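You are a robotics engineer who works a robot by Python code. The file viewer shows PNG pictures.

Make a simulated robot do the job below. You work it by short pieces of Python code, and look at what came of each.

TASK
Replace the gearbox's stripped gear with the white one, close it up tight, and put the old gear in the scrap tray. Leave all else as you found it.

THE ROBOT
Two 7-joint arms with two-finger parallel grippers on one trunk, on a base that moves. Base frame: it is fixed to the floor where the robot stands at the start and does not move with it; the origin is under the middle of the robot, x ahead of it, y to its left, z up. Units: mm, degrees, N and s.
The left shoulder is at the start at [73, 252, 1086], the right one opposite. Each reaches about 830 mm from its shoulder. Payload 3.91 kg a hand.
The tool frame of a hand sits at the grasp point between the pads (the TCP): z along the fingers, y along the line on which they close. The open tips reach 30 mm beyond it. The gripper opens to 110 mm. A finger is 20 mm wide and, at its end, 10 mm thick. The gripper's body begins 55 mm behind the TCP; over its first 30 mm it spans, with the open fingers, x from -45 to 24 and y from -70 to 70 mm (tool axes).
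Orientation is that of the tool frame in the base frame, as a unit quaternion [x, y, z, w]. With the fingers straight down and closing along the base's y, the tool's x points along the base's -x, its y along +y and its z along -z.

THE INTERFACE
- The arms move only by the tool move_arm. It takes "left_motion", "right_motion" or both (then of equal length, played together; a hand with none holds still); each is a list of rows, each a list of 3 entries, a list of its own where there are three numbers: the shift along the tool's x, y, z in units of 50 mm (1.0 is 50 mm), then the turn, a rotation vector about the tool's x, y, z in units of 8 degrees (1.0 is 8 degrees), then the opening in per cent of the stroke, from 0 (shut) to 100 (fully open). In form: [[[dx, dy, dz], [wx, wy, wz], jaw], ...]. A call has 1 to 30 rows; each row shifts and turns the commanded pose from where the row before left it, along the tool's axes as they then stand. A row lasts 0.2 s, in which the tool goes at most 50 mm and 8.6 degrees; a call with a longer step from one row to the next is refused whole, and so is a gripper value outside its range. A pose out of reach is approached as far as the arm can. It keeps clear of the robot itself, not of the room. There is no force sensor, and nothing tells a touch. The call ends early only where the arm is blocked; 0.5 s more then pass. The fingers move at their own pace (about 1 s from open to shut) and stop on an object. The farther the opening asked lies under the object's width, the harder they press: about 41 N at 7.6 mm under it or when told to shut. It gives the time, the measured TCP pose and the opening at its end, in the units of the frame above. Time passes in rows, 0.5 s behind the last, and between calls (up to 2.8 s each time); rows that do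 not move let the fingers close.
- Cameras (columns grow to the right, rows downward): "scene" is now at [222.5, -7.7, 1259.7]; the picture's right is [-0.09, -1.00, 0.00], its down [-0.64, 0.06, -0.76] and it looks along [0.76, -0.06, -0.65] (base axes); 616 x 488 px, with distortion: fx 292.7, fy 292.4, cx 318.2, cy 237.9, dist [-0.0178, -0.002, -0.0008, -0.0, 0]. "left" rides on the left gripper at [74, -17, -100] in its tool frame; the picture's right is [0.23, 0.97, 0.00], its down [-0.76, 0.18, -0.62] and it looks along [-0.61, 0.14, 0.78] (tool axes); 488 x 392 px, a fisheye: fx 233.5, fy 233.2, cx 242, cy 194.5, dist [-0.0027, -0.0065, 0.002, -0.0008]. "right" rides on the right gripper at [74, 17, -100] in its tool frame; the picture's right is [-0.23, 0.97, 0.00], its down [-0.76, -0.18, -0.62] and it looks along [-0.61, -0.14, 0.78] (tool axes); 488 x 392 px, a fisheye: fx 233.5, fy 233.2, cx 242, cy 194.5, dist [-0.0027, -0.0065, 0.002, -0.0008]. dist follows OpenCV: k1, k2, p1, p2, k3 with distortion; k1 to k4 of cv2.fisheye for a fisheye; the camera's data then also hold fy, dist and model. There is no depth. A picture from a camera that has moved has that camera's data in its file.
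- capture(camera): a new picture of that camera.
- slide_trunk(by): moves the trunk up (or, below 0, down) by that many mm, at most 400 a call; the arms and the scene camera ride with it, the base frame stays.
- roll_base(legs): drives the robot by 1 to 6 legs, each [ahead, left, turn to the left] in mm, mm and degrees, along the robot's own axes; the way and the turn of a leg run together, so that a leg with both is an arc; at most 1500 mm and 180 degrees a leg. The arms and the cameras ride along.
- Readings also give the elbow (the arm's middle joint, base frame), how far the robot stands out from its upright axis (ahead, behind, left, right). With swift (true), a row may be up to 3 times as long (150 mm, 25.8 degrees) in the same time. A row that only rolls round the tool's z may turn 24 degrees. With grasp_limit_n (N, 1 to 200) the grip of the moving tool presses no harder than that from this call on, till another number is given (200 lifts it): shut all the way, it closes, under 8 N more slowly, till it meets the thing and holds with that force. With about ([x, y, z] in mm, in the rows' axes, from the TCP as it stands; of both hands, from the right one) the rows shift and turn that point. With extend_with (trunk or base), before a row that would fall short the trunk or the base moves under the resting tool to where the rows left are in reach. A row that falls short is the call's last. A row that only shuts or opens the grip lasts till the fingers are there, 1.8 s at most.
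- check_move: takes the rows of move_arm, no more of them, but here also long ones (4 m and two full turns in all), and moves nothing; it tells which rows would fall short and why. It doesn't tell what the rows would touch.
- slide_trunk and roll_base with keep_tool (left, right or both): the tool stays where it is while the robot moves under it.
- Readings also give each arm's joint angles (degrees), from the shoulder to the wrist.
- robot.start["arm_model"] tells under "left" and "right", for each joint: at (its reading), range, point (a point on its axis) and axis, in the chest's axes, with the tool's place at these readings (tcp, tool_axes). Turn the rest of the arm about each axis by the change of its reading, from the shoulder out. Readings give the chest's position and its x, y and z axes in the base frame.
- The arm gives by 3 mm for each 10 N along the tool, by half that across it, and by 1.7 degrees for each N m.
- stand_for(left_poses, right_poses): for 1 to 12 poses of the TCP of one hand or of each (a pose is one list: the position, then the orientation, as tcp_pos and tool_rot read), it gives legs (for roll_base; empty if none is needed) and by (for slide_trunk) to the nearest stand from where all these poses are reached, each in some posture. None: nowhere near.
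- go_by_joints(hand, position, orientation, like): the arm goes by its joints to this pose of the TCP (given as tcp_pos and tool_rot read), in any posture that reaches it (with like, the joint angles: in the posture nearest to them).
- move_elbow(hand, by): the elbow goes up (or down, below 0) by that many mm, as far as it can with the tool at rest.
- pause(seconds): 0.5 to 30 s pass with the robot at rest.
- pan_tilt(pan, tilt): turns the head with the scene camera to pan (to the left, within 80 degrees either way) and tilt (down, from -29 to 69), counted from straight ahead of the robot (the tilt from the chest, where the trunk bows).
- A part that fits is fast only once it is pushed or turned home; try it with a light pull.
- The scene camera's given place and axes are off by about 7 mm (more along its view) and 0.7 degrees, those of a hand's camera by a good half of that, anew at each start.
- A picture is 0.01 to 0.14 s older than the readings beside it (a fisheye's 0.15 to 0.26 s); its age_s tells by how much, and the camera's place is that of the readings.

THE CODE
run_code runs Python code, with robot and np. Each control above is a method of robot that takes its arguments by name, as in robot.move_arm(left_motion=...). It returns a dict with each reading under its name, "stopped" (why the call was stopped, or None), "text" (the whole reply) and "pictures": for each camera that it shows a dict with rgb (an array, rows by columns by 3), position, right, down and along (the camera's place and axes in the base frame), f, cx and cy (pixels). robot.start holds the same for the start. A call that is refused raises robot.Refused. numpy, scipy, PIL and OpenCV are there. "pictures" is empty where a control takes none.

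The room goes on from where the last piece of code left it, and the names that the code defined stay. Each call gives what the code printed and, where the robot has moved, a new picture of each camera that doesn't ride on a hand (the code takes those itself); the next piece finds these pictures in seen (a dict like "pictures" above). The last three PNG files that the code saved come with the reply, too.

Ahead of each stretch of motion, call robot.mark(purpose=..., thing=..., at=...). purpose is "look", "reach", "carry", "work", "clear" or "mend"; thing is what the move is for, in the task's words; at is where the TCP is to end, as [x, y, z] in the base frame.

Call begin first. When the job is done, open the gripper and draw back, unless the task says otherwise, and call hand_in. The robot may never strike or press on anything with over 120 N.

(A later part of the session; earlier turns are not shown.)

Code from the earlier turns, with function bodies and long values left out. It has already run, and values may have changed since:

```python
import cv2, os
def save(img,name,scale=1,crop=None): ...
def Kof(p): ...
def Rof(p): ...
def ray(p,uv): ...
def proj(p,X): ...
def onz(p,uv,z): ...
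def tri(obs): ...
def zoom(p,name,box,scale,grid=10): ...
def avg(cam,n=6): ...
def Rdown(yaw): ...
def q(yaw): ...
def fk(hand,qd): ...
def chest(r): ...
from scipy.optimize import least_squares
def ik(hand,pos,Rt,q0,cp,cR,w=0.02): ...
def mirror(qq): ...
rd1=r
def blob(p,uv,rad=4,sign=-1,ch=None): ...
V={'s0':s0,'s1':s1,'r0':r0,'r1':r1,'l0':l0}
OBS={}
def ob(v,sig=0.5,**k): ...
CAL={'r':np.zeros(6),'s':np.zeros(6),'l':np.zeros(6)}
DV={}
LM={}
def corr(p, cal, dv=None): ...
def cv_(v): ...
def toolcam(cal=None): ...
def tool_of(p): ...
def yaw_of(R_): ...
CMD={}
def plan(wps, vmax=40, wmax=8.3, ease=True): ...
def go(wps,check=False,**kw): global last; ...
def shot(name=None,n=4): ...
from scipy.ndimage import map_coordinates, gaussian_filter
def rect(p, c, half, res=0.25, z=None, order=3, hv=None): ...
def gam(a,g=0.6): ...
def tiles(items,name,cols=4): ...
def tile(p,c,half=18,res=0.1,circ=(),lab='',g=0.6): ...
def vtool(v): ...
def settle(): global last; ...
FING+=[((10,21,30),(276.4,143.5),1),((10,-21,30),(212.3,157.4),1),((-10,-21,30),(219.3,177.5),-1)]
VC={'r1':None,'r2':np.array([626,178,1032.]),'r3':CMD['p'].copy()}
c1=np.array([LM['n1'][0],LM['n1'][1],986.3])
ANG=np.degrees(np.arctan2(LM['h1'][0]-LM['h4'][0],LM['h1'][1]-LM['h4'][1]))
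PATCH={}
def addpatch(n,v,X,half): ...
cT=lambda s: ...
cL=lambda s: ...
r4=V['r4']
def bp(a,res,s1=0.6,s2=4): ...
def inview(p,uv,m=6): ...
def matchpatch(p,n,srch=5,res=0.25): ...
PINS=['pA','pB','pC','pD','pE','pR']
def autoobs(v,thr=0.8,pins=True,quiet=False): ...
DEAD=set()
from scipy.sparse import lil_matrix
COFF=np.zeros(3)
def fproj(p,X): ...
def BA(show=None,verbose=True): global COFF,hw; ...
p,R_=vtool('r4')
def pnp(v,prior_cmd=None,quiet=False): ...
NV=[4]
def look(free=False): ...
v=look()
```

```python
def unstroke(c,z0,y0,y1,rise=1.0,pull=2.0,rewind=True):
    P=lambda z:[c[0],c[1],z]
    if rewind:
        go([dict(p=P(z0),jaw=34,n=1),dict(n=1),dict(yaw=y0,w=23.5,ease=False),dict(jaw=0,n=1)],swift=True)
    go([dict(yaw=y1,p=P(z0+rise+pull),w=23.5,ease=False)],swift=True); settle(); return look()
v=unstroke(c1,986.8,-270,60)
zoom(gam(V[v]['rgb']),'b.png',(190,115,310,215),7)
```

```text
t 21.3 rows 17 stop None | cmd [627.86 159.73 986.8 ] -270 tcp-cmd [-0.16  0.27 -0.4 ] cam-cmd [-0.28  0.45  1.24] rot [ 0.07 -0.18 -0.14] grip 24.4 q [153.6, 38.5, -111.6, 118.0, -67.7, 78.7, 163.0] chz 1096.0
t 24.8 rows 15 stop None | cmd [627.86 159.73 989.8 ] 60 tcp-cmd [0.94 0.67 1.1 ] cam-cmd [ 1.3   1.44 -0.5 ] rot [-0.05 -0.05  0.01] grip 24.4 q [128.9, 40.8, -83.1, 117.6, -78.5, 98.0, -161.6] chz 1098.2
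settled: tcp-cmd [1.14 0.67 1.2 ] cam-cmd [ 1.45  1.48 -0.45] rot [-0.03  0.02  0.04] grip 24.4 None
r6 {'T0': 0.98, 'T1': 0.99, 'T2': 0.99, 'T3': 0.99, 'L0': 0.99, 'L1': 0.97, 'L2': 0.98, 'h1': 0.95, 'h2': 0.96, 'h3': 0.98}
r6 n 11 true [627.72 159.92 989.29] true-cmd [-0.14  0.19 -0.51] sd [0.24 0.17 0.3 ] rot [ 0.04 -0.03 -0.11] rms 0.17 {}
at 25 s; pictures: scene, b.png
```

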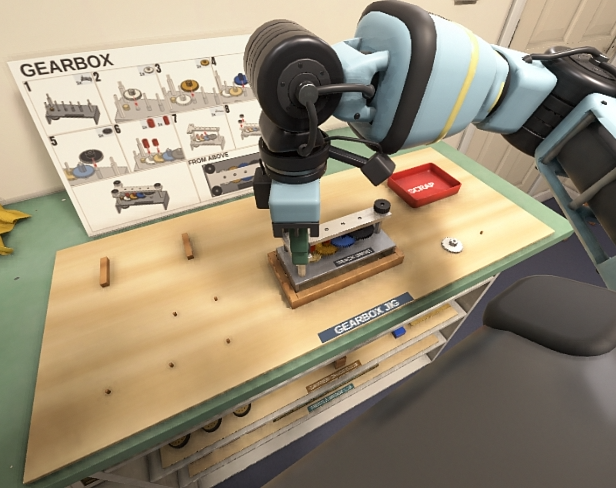

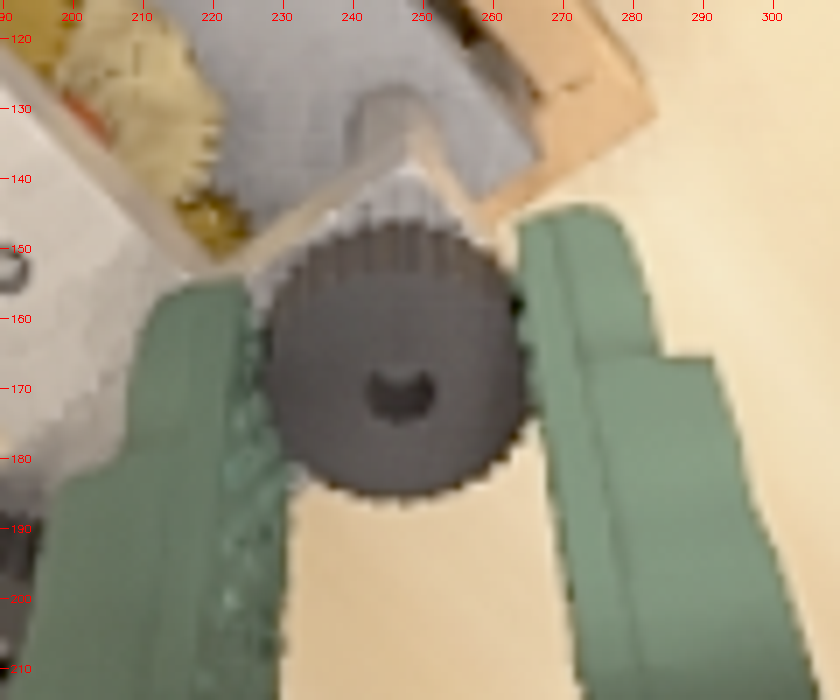

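```python
def zonaxis(v,uv,xy):
    p=cv_(v); d=ray(p,uv); o=p['position']; t=np.dot(np.array(xy[:2])-o[:2],d[:2])/np.dot(d[:2],d[:2]); return o+t*d
print(zonaxis('r6',(246.6,170.3),LM['n1']),zonaxis('r5',(246.8,171.9),LM['n1']))
go([dict(p=CMD['p']+[0,0,2.5],n=2)]); settle(); v=look()
zoom(gam(V[v]['rgb']),'b.png',(190,115,310,215),7)
```

```text
[627.92 159.73 969.3 ] [628.14 159.45 968.14]
t 25.9 rows 2 stop None | cmd [627.86 159.73 992.3 ] 60 tcp-cmd [ 1.34  0.07 -1.7 ] cam-cmd [ 2.49  0.05 -1.13] rot [ 0.26  0.32 -0.13] grip 24.4 q [129.0, 40.9, -82.9, 117.3, -78.1, 98.0, -161.9] chz 1098.1
settled: tcp-cmd [ 1.24  0.07 -1.7 ] cam-cmd [ 2.53  0.01 -1.13] rot [ 0.24  0.3  -0.13] grip 24.4 None
r7 {'T0': 0.98, 'T1': 0.99, 'T2': 0.99, 'T3': 0.99, 'L0': 0.99, 'L1': 0.97, 'L2': 0.98, 'h1': 0.94, 'h2': 0.96, 'h3': 0.98}
r7 n 11 true [628.05 159.54 990.07] true-cmd [ 0.18 -0.19 -2.23] sd [0.25 0.18 0.33] rot [ 0.04 -0.07 -0.03] rms 0.34 {}
at 26 s; pictures: scene, b.png
```

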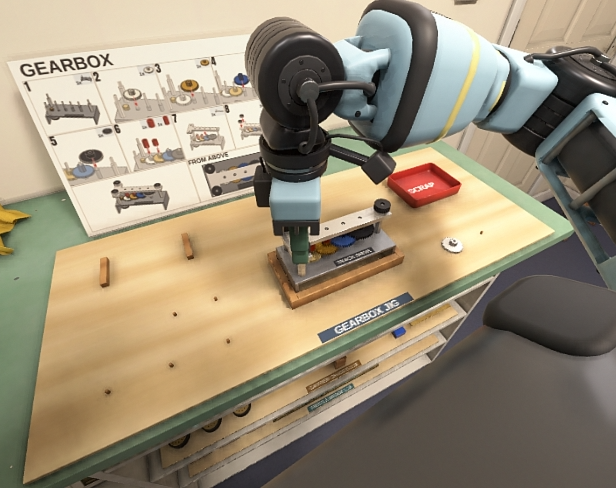

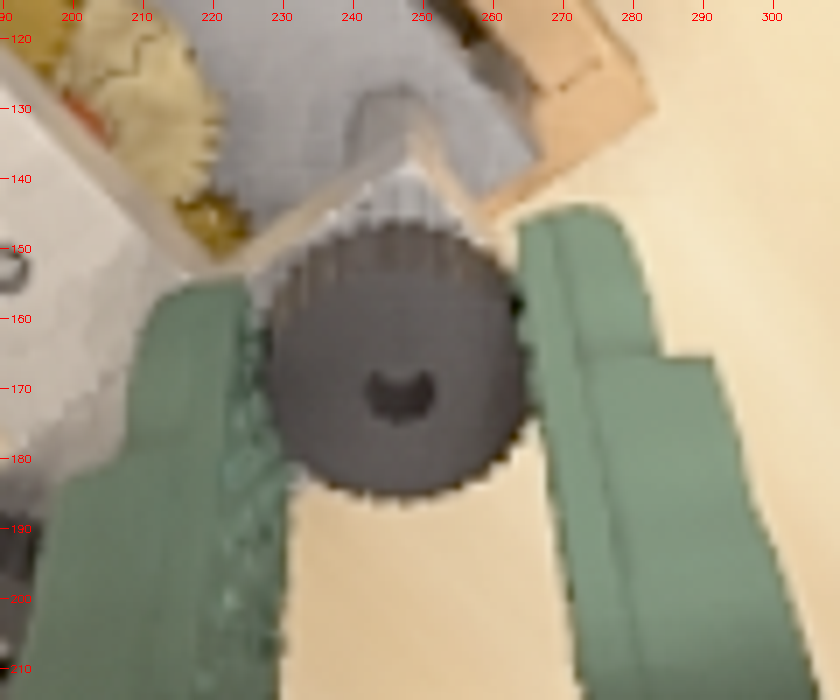

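```python
def nutz(v,xy,r_in=3.2,zg=968,show=None):
    # height of the nut's top, from the far silhouette of its top face (radius 12.4) on the stud's axis
    p=cv_(v); o=p['position']; d=np.array(xy[:2])-o[:2]; a0=np.arctan2(d[1],d[0]); g=p['rgb'].astype(float).mean(2)
    th=a0+np.radians(np.linspace(-45,45,31)); zs=np.arange(zg-6,zg+8,0.05); sc=[]
    for z in zs:
        e=[]
        for rr in(11.9,12.9):
            uv=fproj(p,np.c_[xy[0]+rr*np.cos(th),xy[1]+rr*np.sin(th),np.full(len(th),z)]); e.append(map_coordinates(g,[uv[:,1],uv[:,0]],order=1))
        sc.append((e[1]-e[0]).mean())
    return zs[int(np.argmax(sc))]
for v in('r3','r4','r5','r6','r7'): print(v,nutz(v,LM['n1']))
v=unstroke(c1,988.3,-270,60,rise=1.15,pull=2.0); print(nutz(v,LM['n1'],zg=970))
zoom(gam(V[v]['rgb']),'b.png',(190,115,310,215),7)
```

```text
r3 967.8999999999946
r4 968.3499999999942
r5 968.3999999999942
r6 969.699999999993
r7 970.2499999999925
t 30.4 rows 18 stop None | cmd [627.86 159.73 988.3 ] -270 tcp-cmd [0.44 1.57 0.9 ] cam-cmd [-1.34  0.62  0.76] rot [ 0.03 -0.08  0.01] grip 24.3 q [153.3, 38.6, -111.3, 117.8, -67.6, 79.0, 162.7] chz 1096.4
t 34.0 rows 15 stop None | cmd [627.86 159.73 991.45] 60 tcp-cmd [-0.26  0.77 -1.45] cam-cmd [-0.4 -0.1 -0.8] rot [-0.04  0.13  0.41] grip 24.3 q [129.6, 40.8, -82.2, 117.6, -77.7, 98.8, -161.7] chz 1093.0
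settled: tcp-cmd [-0.06  0.77 -1.45] cam-cmd [-0.3  -0.06 -0.74] rot [-0.04  0.17  0.35] grip 24.3 None
r8 {'T0': 0.98, 'T1': 0.99, 'T2': 0.99, 'T3': 0.99, 'L0': 0.98, 'L1': 0.97, 'L2': 0.98, 'h1': 0.93, 'h2': 0.97, 'h3': 0.97}
r8 n 11 true [627.11 159.33 990.74] true-cmd [-0.76 -0.4  -0.71] sd [0.23 0.18 0.3 ] rot [ 0.1   0.01 -0.12] rms 0.14 {}
970.4999999999941
at 34 s; pictures: scene, b.png
```

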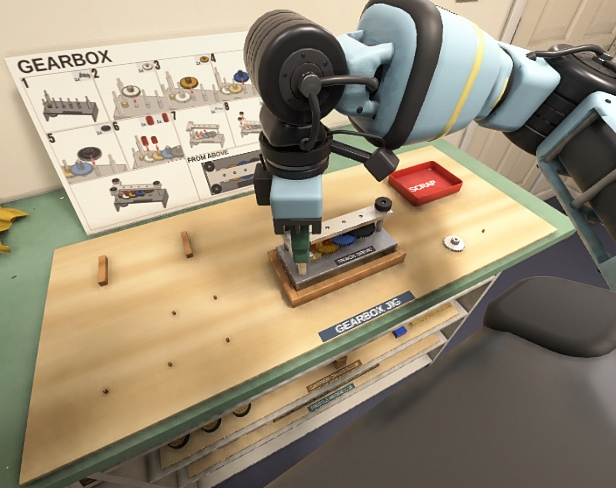

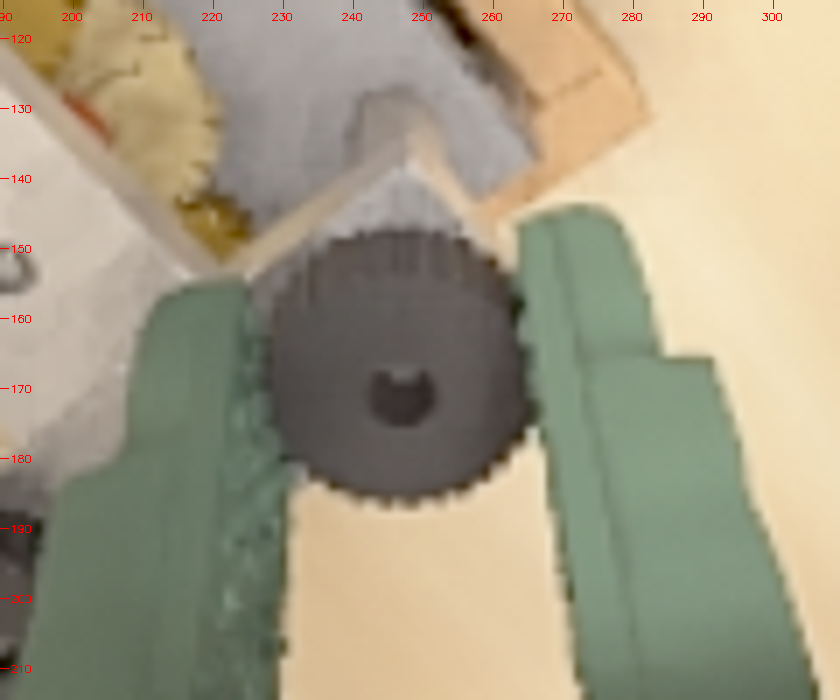

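```python
go([dict(p=CMD['p']+[0,0,2.0],n=2)]); settle(); v=look(); print(nutz(v,LM['n1'],zg=971))
zoom(gam(V[v]['rgb']),'b.png',(190,115,310,215),7)
```

```text
t 35.0 rows 2 stop None | cmd [627.86 159.73 993.45] 60 tcp-cmd [ 0.84  1.77 -2.45] cam-cmd [ 1.52  0.58 -1.94] rot [0.25 0.26 0.15] grip 24.3 q [129.6, 40.9, -82.0, 117.4, -77.4, 98.8, -161.8] chz 1092.9
settled: tcp-cmd [ 0.74  1.77 -2.45] cam-cmd [ 1.54  0.53 -1.9 ] rot [0.23 0.2  0.14] grip 24.3 None
r9 {'T0': 0.98, 'T1': 0.98, 'T2': 0.98, 'T3': 0.99, 'L0': 0.98, 'L1': 0.97, 'L2': 0.98, 'h1': 0.93, 'h2': 0.97, 'h3': 0.97}
r9 n 11 true [627.24 158.98 991.56] true-cmd [-0.62 -0.76 -1.89] sd [0.24 0.18 0.31] rot [ 0.07 -0.   -0.06] rms 0.25 {}
971.2499999999943
at 36 s; pictures: scene, b.png
```

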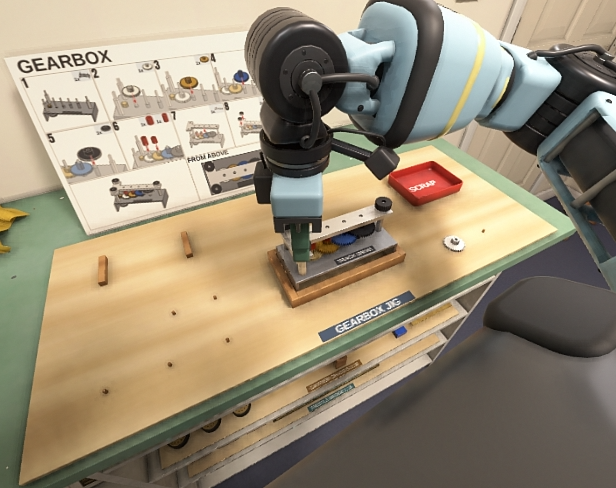

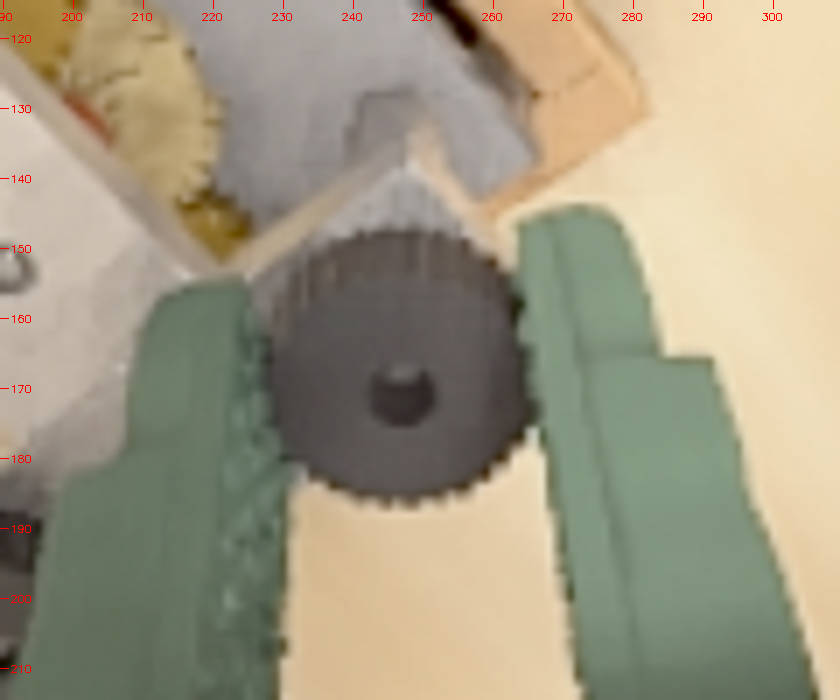

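```python
def gbpose(v):
    # pose relative to the gearbox alone
    keep={k:OBS.pop(k) for k in list(OBS) if k[0]==v and k[1][0] in 'Lp'}
    pnp(v,None,True); OBS.update(keep)
for v in('r4','r5','r6','r7','r8','r9'): gbpose(v); print(v,nutz(v,LM['n1']))
def stroke_off(c,ztop,y0=-270,y1=60,rewind=True,pull=1.8):
    P=lambda z:[c[0],c[1],z]; z0=ztop+19.2; rise=(y1-y0)/360.
    if rewind: go([dict(p=P(z0),jaw=34,n=1),dict(n=1),dict(yaw=y0,w=23.5,ease=False),dict(jaw=0,n=1)],swift=True)
    go([dict(yaw=y1,p=P(z0+rise),w=23.5,ease=False),dict(n=1),dict(p=P(z0+rise+pull),n=1)],swift=True); settle(); v=look(); gbpose(v)
    z=nutz(v,c,zg=ztop+2); print('>>> nut top',round(z,2),'expected',round(ztop+rise,2)); return v,z,ztop+rise
zt=970.4; ims=[]
for k in range(2):
    v,z,ze=stroke_off(c1,zt); ims.append(cv2.resize(gam(V[v]['rgb'])[115:215,190:310],None,fx=5,fy=5,interpolation=cv2.INTER_CUBIC))
    if abs(z-ze)>0.8: break
    zt=ze
tiles(ims,'b.png',2)
```

```text
r4 968.599999999994
r5 968.4999999999941
r6 969.3499999999933
r7 969.8499999999929
r8 970.0499999999927
r9 970.5499999999922
t 39.4 rows 18 stop None | cmd [627.86 159.73 989.6 ] -270 tcp-cmd [0.34 1.97 0.4 ] cam-cmd [0.18 1.63 1.22] rot [-0.1  -0.15  0.1 ] grip 24.1 q [152.4, 38.7, -110.3, 117.7, -68.1, 79.7, 162.9] chz 1097.3
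t 43.0 rows 17 stop None | cmd [627.86 159.73 992.32] 60 tcp-cmd [ 0.94 -0.33 -1.42] cam-cmd [-0.56  0.19 -0.07] rot [-0.05 -0.11  0.07] grip 24.1 q [129.7, 40.9, -82.6, 117.7, -77.9, 98.5, -161.5] chz 1096.3
settled: tcp-cmd [ 1.04 -0.43 -1.32] cam-cmd [-0.54  0.15 -0.03] rot [-0.05 -0.03  0.03] grip 24.1 None
r10 {'T0': 0.98, 'T1': 0.99, 'T2': 0.99, 'T3': 0.99, 'L0': 0.98, 'L1': 0.97, 'L2': 0.98, 'h1': 0.95, 'h2': 0.97, 'h3': 0.98}
r10 n 11 true [627.16 159.38 991.1 ] true-cmd [-0.7  -0.35 -1.22] sd [0.24 0.17 0.31] rot [ 0.   -0.06 -0.07] rms 0.09 {}
>>> nut top 971.25 expected 971.32
t 47.6 rows 18 stop None | cmd [627.86 159.73 990.52] -270 tcp-cmd [0.14 0.77 0.98] cam-cmd [-0.49  0.36  3.52] rot [ 0.23 -0.14 -0.02] grip 24.1 q [152.9, 38.9, -110.3, 117.8, -67.6, 79.7, 162.8] chz 1096.1
t 51.3 rows 17 stop None | cmd [627.86 159.73 993.23] 60 tcp-cmd [0.44 1.87 1.97] cam-cmd [1.12 2.41 2.05] rot [ 0.21 -0.08  0.15] grip 24.1 q [128.8, 40.7, -81.6, 117.3, -78.0, 99.0, -161.6] chz 1097.7
settled: tcp-cmd [0.54 1.87 1.87] cam-cmd [1.18 2.34 2.04] rot [ 0.21 -0.08  0.08] grip 24.1 None
r11 {'T0': 0.98, 'T1': 0.99, 'T2': 0.99, 'T3': 0.99, 'L0': 0.98, 'L1': 0.97, 'L2': 0.98, 'h1': 0.94, 'h2': 0.98, 'h3': 0.98}
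r11 n 11 true [627.76 160.09 995.9 ] true-cmd [-0.1   0.36  2.67] sd [0.25 0.18 0.31] rot [ 0.01  0.03 -0.1 ] rms 0.06 {}
>>> nut top 974.77 expected 972.23
at 52 s; pictures: scene, b.png
```

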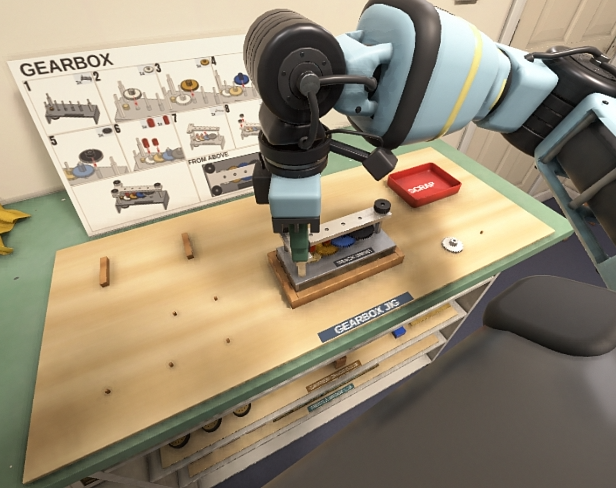

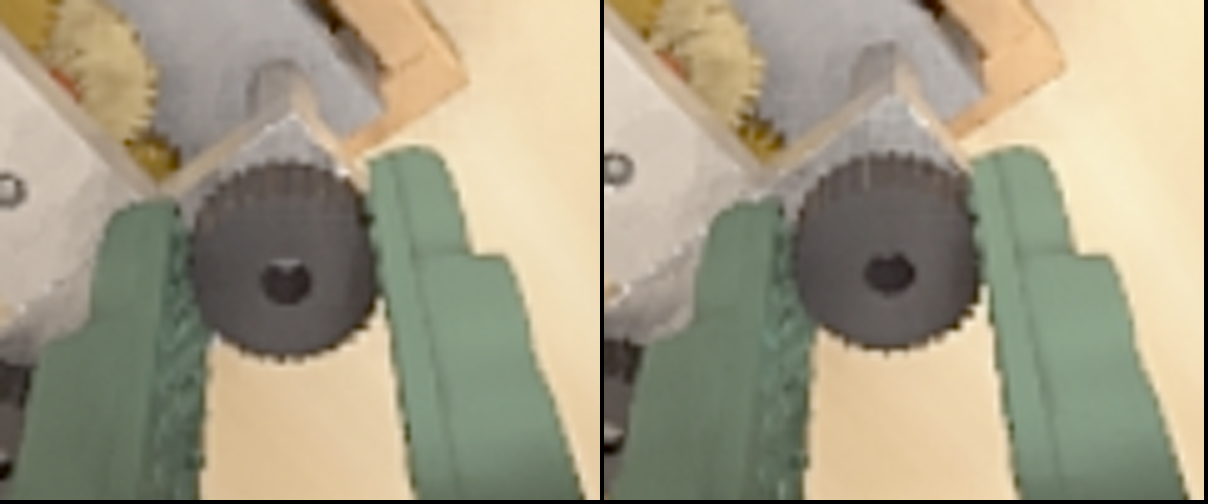

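```python
robot.mark(purpose='carry',thing='thumb nut',at=[765,85,902])
go([dict(p=CMD['p']+[0,0,8],n=2,ease=False),dict(p=CMD['p']+[0,0,30],n=2,ease=False),dict(p=[760,88,1012],yaw=-70,v=35,w=20),dict(p=[765,85,915],yaw=-95,v=35)],swift=True); settle(); v=look()
save(gam(V[v]['rgb'],0.8),'a.png',2)
s=avg('scene'); zoom(s,'c.png',(220,150,415,315),6)
```

```text
t 55.7 rows 17 stop None | cmd [765.  85. 915.] -95 tcp-cmd [-0.2  2.4 -0.4] cam-cmd [-0.46  0.38  1.13] rot [ 0.14 -0.   -0.06] grip 24.1 q [127.0, 40.3, -95.7, 89.9, -85.2, 88.2, -35.3] chz 1095.4
settled: tcp-cmd [0.4 2.6 0.3] cam-cmd [0.74 1.28 2.32] rot [0.09 0.11 0.26] grip 24.1 None
r12 {'h1': 0.88, 'h2': 0.85}
r12 n 2 true [765.34  88.82 916.7 ] true-cmd [0.34 3.82 1.7 ] sd [0.8  0.43 0.49] rot [-0.02 -0.03 -0.05] rms 0.19 {}
at 56 s; pictures: scene, a.png, c.png
```

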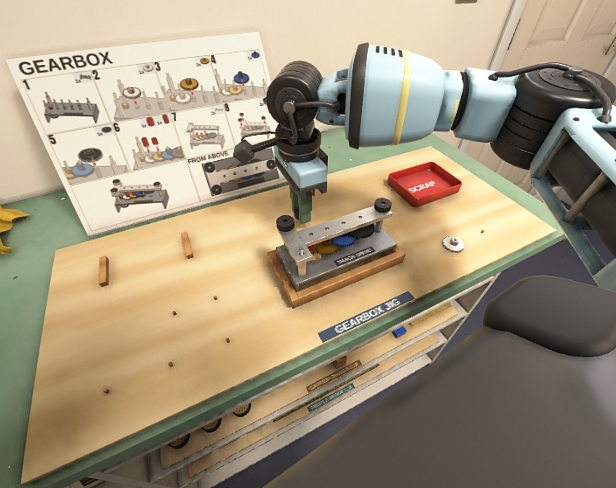

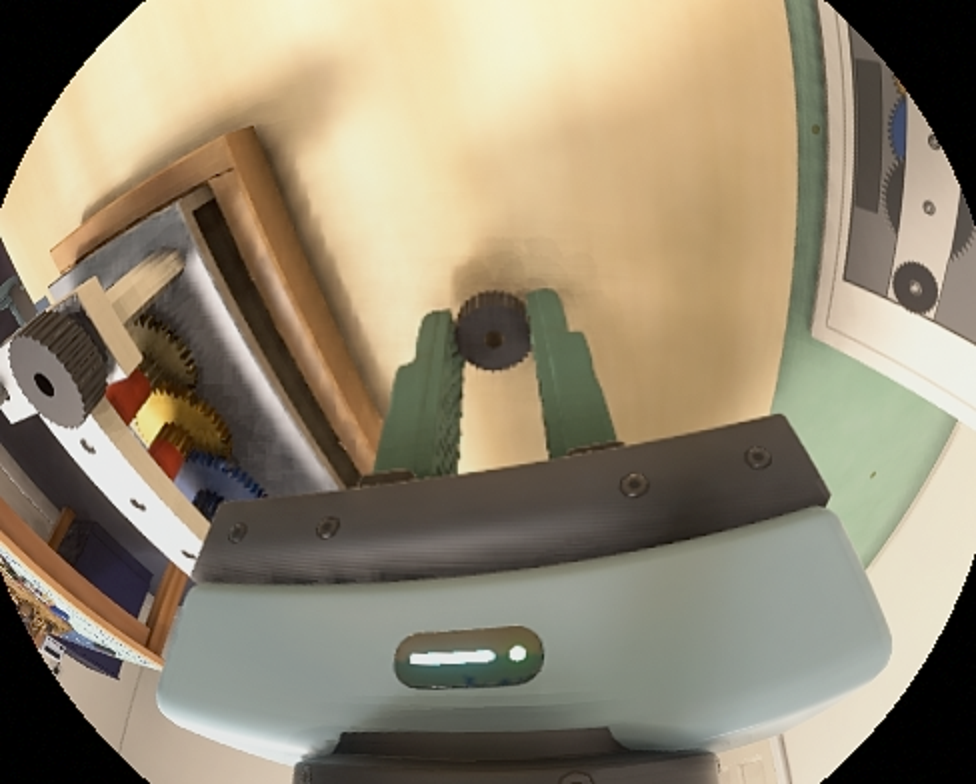

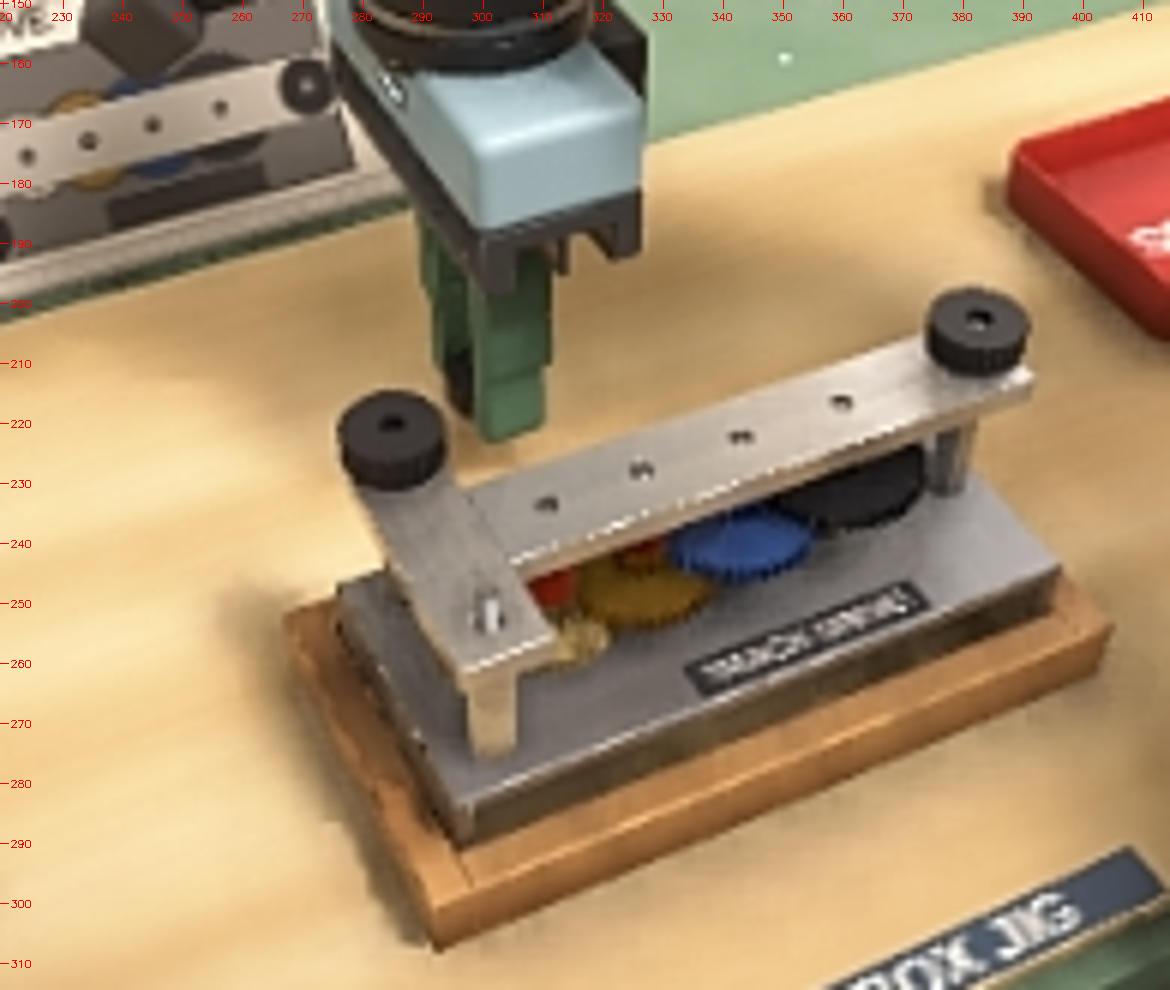

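```python
def rebase(v=None,p=None):
    CMD['p']=vtool(v)[0].copy() if p is None else np.array(p,float)
print(last['robot x, y, heading'],rd1['robot x, y, heading'])
rebase(p=[765.4,87.3,916.7])
go([dict(p=[765.4,87.3,902.0],n=4)]); settle(); PARK={'n1':dict(p=CMD['p'].copy(),yaw=CMD['yaw'])}
pa=shot(); 
robot.mark(purpose='clear',thing='thumb nut',at=[765,87,1005])
go([dict(jaw=40,n=1)]); pb=shot()
N2=LM['n2'].copy()
robot.mark(purpose='reach',thing='thumb nut',at=[683,155,986])
go([dict(p=[763,88,985],v=40,ease=False),dict(p=[735,105,1012],yaw=-130,n=2,ease=False),dict(p=[N2[0],N2[1],1010],yaw=-280,w=23,ease=False),dict(p=[N2[0],N2[1],987],n=3)],swift=True); settle(); v=look()
save(gam(V[v]['rgb'],0.8),'a.png',2)
tiles([cv2.resize(gam(p['rgb'])[115:215,190:310],None,fx=4,fy=4,interpolation=cv2.INTER_CUBIC) for p in(V['r12'],pa,pb)],'b.png',3)
tiles([tile(cv_(v),LM[n],circ=(12.5,3.2),lab=n) for n in('n2','n1')],'c.png',3)
```

```text
[194.9, 315.2, 0.4] [194.9, 315.2, 0.4]
t 57.2 rows 4 stop None | cmd [765.4  87.3 902. ] -95 tcp-cmd [ 0.1 -1.   0.4] cam-cmd [ 0.91 -2.39  1.66] rot [-0.02  0.07  0.18] grip 24.1 q [125.7, 40.3, -96.1, 89.8, -86.2, 87.1, -35.5] chz 1095.4
settled: tcp-cmd [ 0.2 -0.8  0.4] cam-cmd [ 0.98 -2.21  1.59] rot [0.02 0.04 0.19] grip 24.1 None
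t 58.3 rows 1 stop None | cmd [765.4  87.3 902. ] -95 tcp-cmd [ 0.2 -0.8  0.4] cam-cmd [ 0.99 -2.21  1.68] rot [0.02 0.03 0.19] grip 40.1 q [125.8, 40.3, -96.1, 89.8, -86.2, 87.1, -35.5] chz 1095.4
t 61.7 rows 15 stop None | cmd [683.22 155.37 987.  ] -280 tcp-cmd [ 0.68 -1.67 -1.2 ] cam-cmd [-0.09 -2.97 -1.35] rot [-0.02 -0.14 -0.15] grip 40.1 q [146.3, 37.1, -107.2, 106.3, -71.0, 83.4, 165.5] chz 1095.5
settled: tcp-cmd [ 0.68 -1.67 -1.1 ] cam-cmd [ 0.03 -2.91 -1.2 ] rot [ 0.01 -0.17 -0.12] grip 40.1 None
r13 {'T0': 0.96, 'T1': 0.96, 'L0': 0.98, 'L1': 0.96, 'L2': 0.96, 'L3': 0.98, 'h1': 0.97, 'h2': 0.98, 'h3': 0.97}
r13 n 10 true [682.51 152.44 985.95] true-cmd [-0.71 -2.93 -1.05] sd [0.16 0.17 0.46] rot [ 0.02 -0.01 -0.01] rms 0.1 {}
at 62 s; pictures: scene, a.png, b.png, c.png
```

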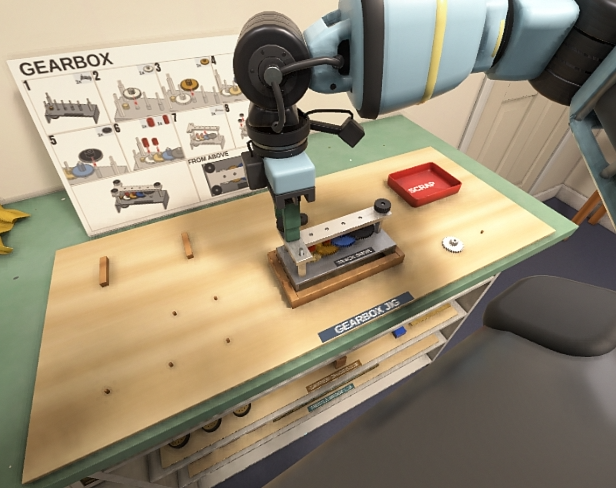

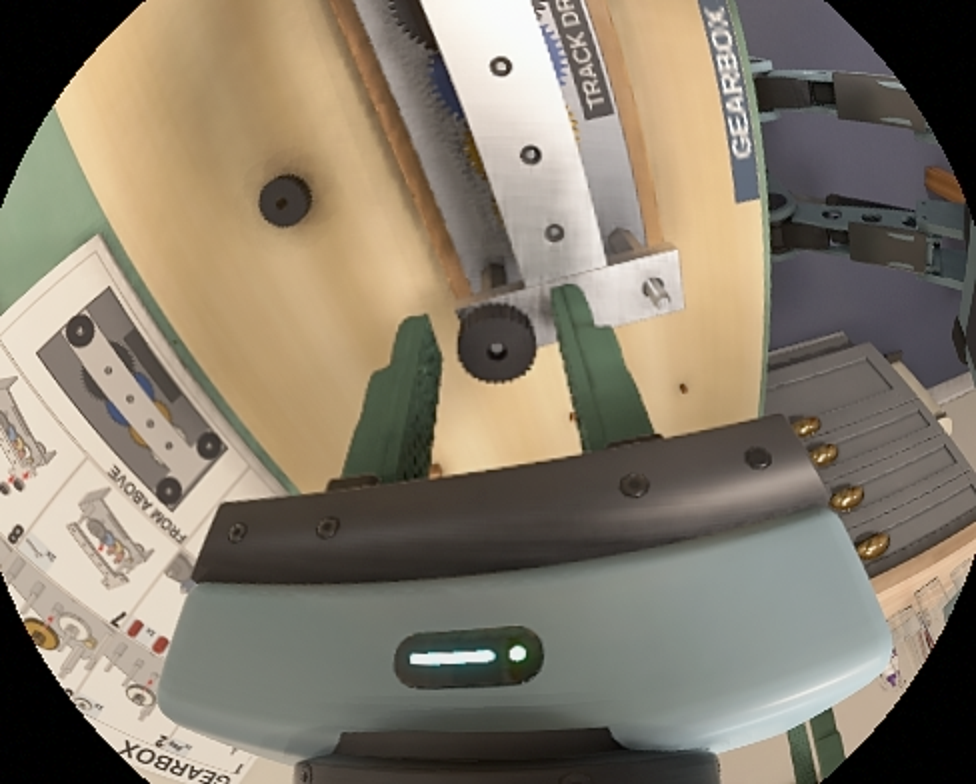

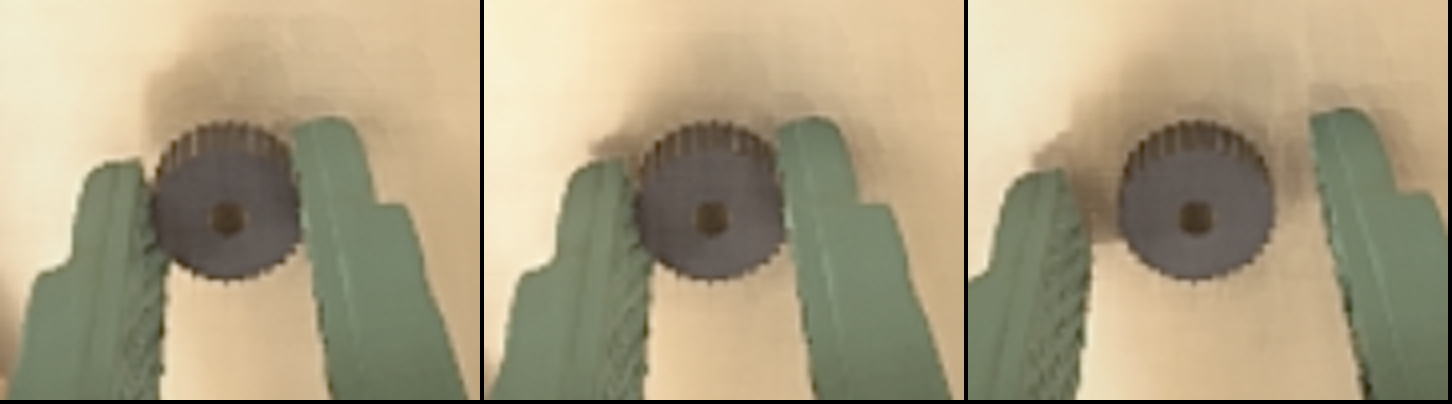

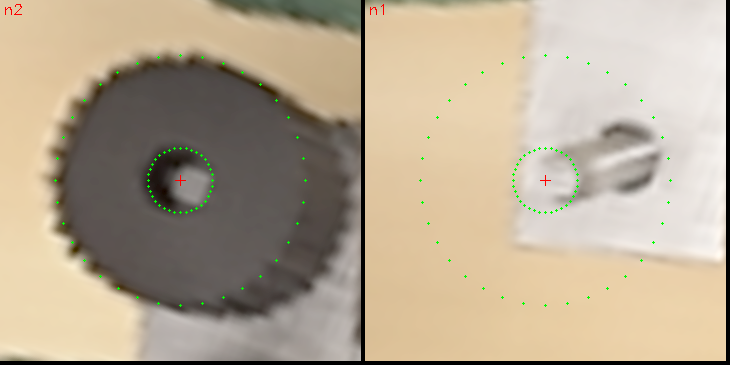

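```python
ob('r13',n2=(248.3,174.6))
rebase(v)
robot.mark(purpose='work',thing='thumb nut',at=[683,155,991])
c2=np.array([N2[0],N2[1],986.4])
go([dict(p=c2,n=2,jaw=32),dict(jaw=0,n=1)]); settle(); v=look()
print(nutz(v,c2))
zoom(gam(V[v]['rgb']),'b.png',(190,115,350,215),7)
```

```text
t 63.1 rows 3 stop None | cmd [683.22 155.37 986.4 ] -280 tcp-cmd [0.38 1.43 0.4 ] cam-cmd [-0.04  0.98  1.71] rot [ 0.09 -0.21 -0.01] grip 24.4 q [146.4, 36.6, -107.0, 106.0, -70.8, 83.5, 165.7] chz 1095.5
settled: tcp-cmd [0.38 1.43 0.4 ] cam-cmd [-0.    0.98  1.72] rot [ 0.09 -0.23 -0.01] grip 24.4 None
r14 {'T0': 0.95, 'T1': 0.95, 'L0': 0.98, 'L1': 0.95, 'L2': 0.97, 'L3': 0.97, 'h1': 0.94, 'h2': 0.98, 'h3': 0.97}
r14 n 10 true [682.67 155.51 987.75] true-cmd [-0.55  0.14  1.35] sd [0.17 0.17 0.46] rot [-0.02 -0.02 -0.04] rms 0.13 {}
967.7999999999947
at 64 s; pictures: scene, b.png
```

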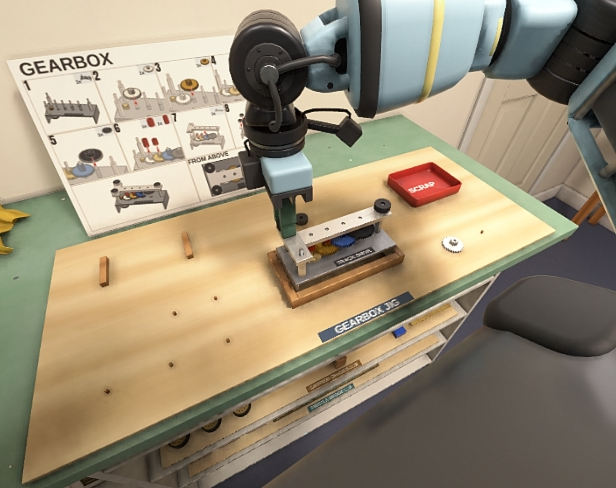

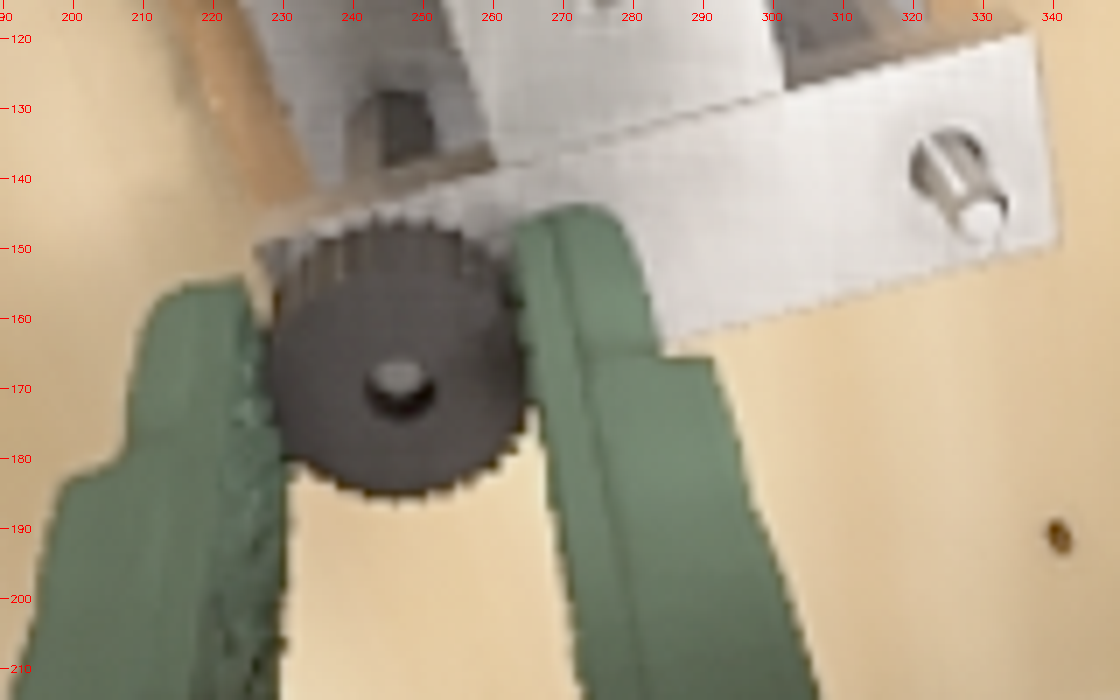

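```python
def spin_off(c,zc,y0,y1,total,pull=2.0):
    P=lambda z:[c[0],c[1],z]; done=0; first=True
    while done<total-1:
        a=min(y1-y0,total-done); z0=zc+done/360.
        if not first: 
            r=go([dict(p=P(z0),jaw=34,n=1),dict(n=1),dict(yaw=y0,w=23.5,ease=False),dict(jaw=0,n=1)],swift=True)
            if r['stopped'] or not 23<r['right_grip_width']<26: print('odd'); return
        w=[dict(yaw=y0+20,n=3,ease=False)] if first else []
        done+=a; w+=[dict(yaw=y0+a,p=P(zc+done/360.),w=23.5,ease=False)]
        if done>=total-1: w+=[dict(n=1),dict(p=P(zc+done/360.+pull),n=1)]
        r=go(w,swift=True); first=False
        if r['stopped']: print('stopped'); return
    settle(); v=look(); return v
v=spin_off(c2,986.2,-280,52,1540)
print('nut top',nutz(v,c2,zg=972),'thread would give',967.4+1540/360)
save(gam(V[v]['rgb'],0.8),'a.png',2)
zoom(gam(V[v]['rgb']),'b.png',(170,105,330,215),7)
```

```text
t 67.5 rows 17 stop None | cmd [683.22 155.37 987.12] 52 tcp-cmd [1.18 1.03 1.48] cam-cmd [1.05 2.25 2.13] rot [-0.06 -0.2   0.17] grip 24.4 q [127.9, 37.8, -83.8, 105.8, -81.6, 98.7, -162.8] chz 1098.9
t 72.1 rows 18 stop None | cmd [683.22 155.37 987.12] -280 tcp-cmd [0.68 1.53 1.08] cam-cmd [1.18 2.42 1.23] rot [ 0.01 -0.07  0.1 ] grip 23.9 q [146.9, 36.4, -107.1, 105.8, -70.3, 83.6, 165.5] chz 1095.3
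t 75.6 rows 15 stop None | cmd [683.22 155.37 988.04] 52 tcp-cmd [2.28 1.23 1.96] cam-cmd [0.91 1.57 1.22] rot [ 0.18 -0.11  0.27] grip 23.9 q [129.1, 37.9, -83.9, 105.7, -80.7, 98.7, -163.0] chz 1094.5
t 79.9 rows 18 stop None | cmd [683.22 155.37 988.04] -280 tcp-cmd [1.28 1.73 2.06] cam-cmd [1.33 0.96 3.99] rot [ 0.07 -0.11  0.2 ] grip 24.2 q [147.2, 36.5, -107.0, 105.7, -70.0, 83.9, 165.1] chz 1095.0
t 83.3 rows 15 stop None | cmd [683.22 155.37 988.97] 52 tcp-cmd [0.78 2.33 2.43] cam-cmd [1.03 1.6  2.78] rot [ 0.14 -0.13  0.27] grip 24.2 q [128.5, 37.8, -83.3, 105.8, -81.0, 99.2, -162.8] chz 1095.2
t 88.1 rows 18 stop None | cmd [683.22 155.37 988.97] -280 tcp-cmd [2.28 0.93 3.63] cam-cmd [1.34 1.43 3.62] rot [-0.03 -0.23  0.28] grip 24.3 q [147.2, 36.5, -106.8, 105.6, -70.0, 84.1, 165.2] chz 1093.9
t 91.5 rows 15 stop None | cmd [683.22 155.37 989.89] 52 tcp-cmd [1.98 2.33 4.31] cam-cmd [-0.13  1.65  3.77] rot [ 0.01 -0.14  0.14] grip 24.3 q [128.6, 37.8, -83.2, 105.7, -80.9, 99.4, -162.7] chz 1096.2
t 96.2 rows 18 stop None | cmd [683.22 155.37 989.89] -280 tcp-cmd [1.28 1.13 2.91] cam-cmd [-0.27 -0.56  3.08] rot [0.22 0.01 0.03] grip 24.1 q [146.7, 36.7, -106.6, 105.8, -70.1, 84.1, 165.3] chz 1096.3
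t 99.6 rows 12 stop None | cmd [683.22 155.37 992.48] -68 tcp-cmd [0.48 1.33 4.32] cam-cmd [ 2.04 -0.26  5.56] rot [0.05 0.02 0.13] grip 24.1 q [134.9, 38.1, -89.8, 105.4, -76.9, 95.5, -43.6] chz 1093.6
settled: tcp-cmd [0.48 1.33 4.32] cam-cmd [ 1.92 -0.24  5.55] rot [0.05 0.02 0.12] grip 24.1 None
r15 {'T0': 0.89, 'T1': 0.89, 'T3': 0.82, 'L0': 0.99, 'L1': 0.93, 'L2': 0.96, 'L3': 0.95, 'L4': 0.94}
r15 n 8 true [682.96 156.38 998.27] true-cmd [-0.26  1.01  5.79] sd [0.31 0.4  0.46] rot [ 0.03  0.06 -0.03] rms 0.12 {}
nut top 976.7499999999902 thread would give 971.6777777777778
at 100 s; pictures: scene, a.png, b.png
```

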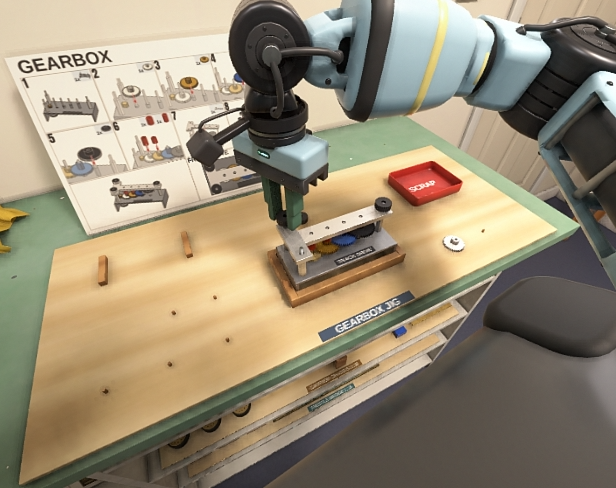

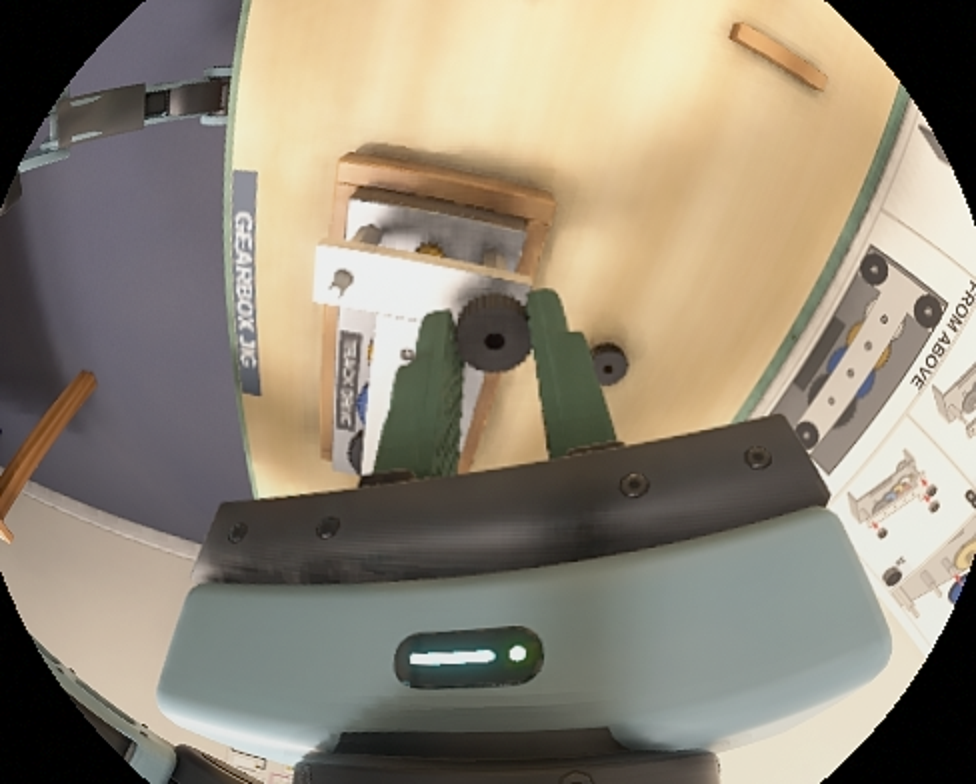

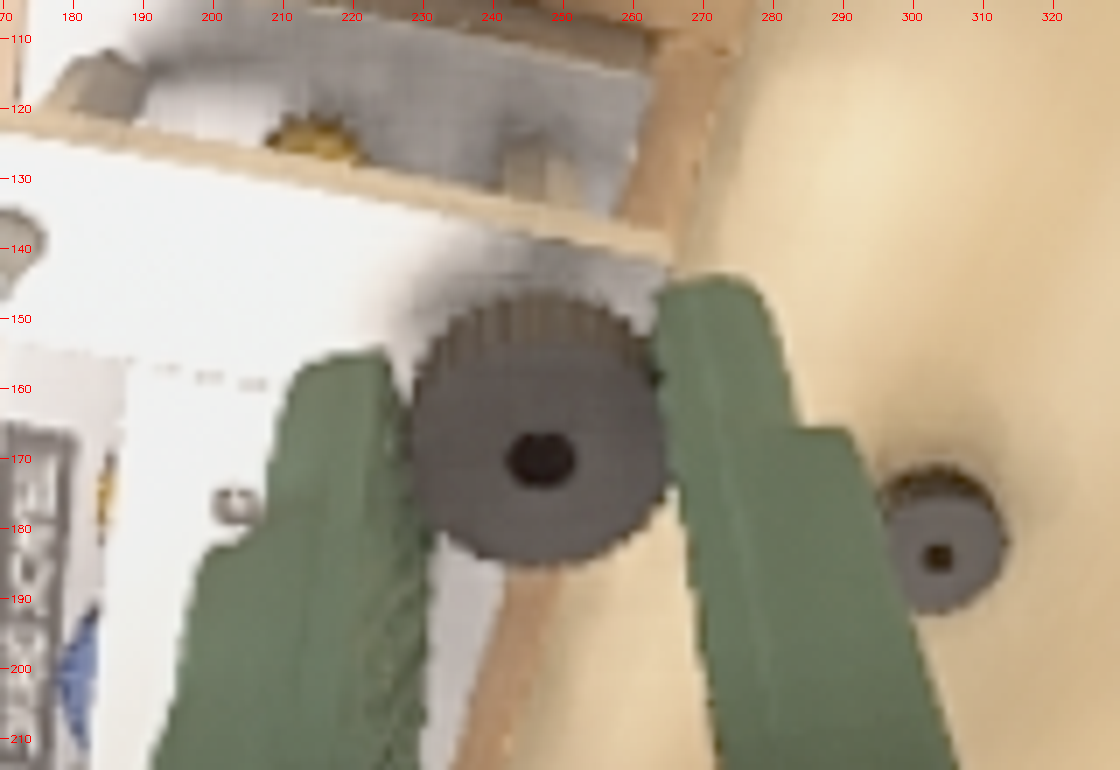

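```python
rebase(v)
robot.mark(purpose='carry',thing='thumb nut',at=[765,40,902])
go([dict(p=CMD['p']+[0,0,14],n=2,ease=False),dict(p=[755,52,1008],yaw=-95,v=35,w=20),dict(p=[763,40,915],v=40),dict(p=[763,40,901.8],n=3)],swift=True); PARK['n2']=dict(p=CMD['p'].copy(),yaw=CMD['yaw'])
pa=shot(); 
robot.mark(purpose='clear',thing='thumb nut',at=[763,40,1005])
go([dict(jaw=40,n=1)]); pb=shot()
N3=LM['n3'].copy()
robot.mark(purpose='reach',thing='thumb nut',at=[643,7,986])
go([dict(p=[762,40,985],v=40,ease=False),dict(p=[725,30,1012],yaw=-130,n=2,ease=False),dict(p=[N3[0],N3[1],1010],yaw=-290,w=23,ease=False),dict(p=[N3[0],N3[1],987],n=3)],swift=True); settle(); v=look()
save(gam(V[v]['rgb'],0.8),'a.png',2)
tiles([cv2.resize(gam(p['rgb'])[115:215,190:310],None,fx=4,fy=4,interpolation=cv2.INTER_CUBIC) for p in(pa,pb)],'b.png',3)
tiles([tile(cv_(v),LM[n],circ=(12.5,3.2),lab=n) for n in('n3',)],'c.png',3)
```

```text
t 103.1 rows 14 stop None | cmd [763.   40.  901.8] -95 tcp-cmd [ 2.1 -0.4  0.5] cam-cmd [ 1.53 -1.77  0.77] rot [-0.05 -0.23  0.24] grip 24.1 q [124.1, 45.9, -94.4, 90.0, -87.8, 88.0, -41.0] chz 1098.8
t 103.7 rows 1 stop None | cmd [763.   40.  901.8] -95 tcp-cmd [ 2.9 -1.4 -1.6] cam-cmd [ 1.82 -2.09 -1.66] rot [0.14 0.28 0.39] grip 40.0 q [123.8, 45.8, -94.4, 89.6, -87.5, 88.0, -41.3] chz 1098.7
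t 107.2 rows 15 stop None | cmd [643.28   7.32 987.  ] -290 tcp-cmd [ 3.02 -1.22 -2.2 ] cam-cmd [ 1.25 -1.27 -0.9 ] rot [0.34 0.11 0.08] grip 40.0 q [144.5, 63.2, -102.4, 116.0, -76.4, 93.1, 162.4] chz 1096.8
settled: tcp-cmd [ 3.22 -1.22 -2.2 ] cam-cmd [ 1.44 -1.28 -0.91] rot [0.33 0.12 0.08] grip 40.0 None
r16 {'L0': 0.95, 'L1': 0.95, 'L2': 0.95, 'L3': 0.96, 'L4': 0.93}
r16 n 5 true [645.33   5.45 986.03] true-cmd [ 2.05 -1.87 -0.97] sd [0.38 0.5  0.66] rot [ 0.   -0.03 -0.  ] rms 0.08 {}
at 108 s; pictures: scene, a.png, b.png, c.png
```

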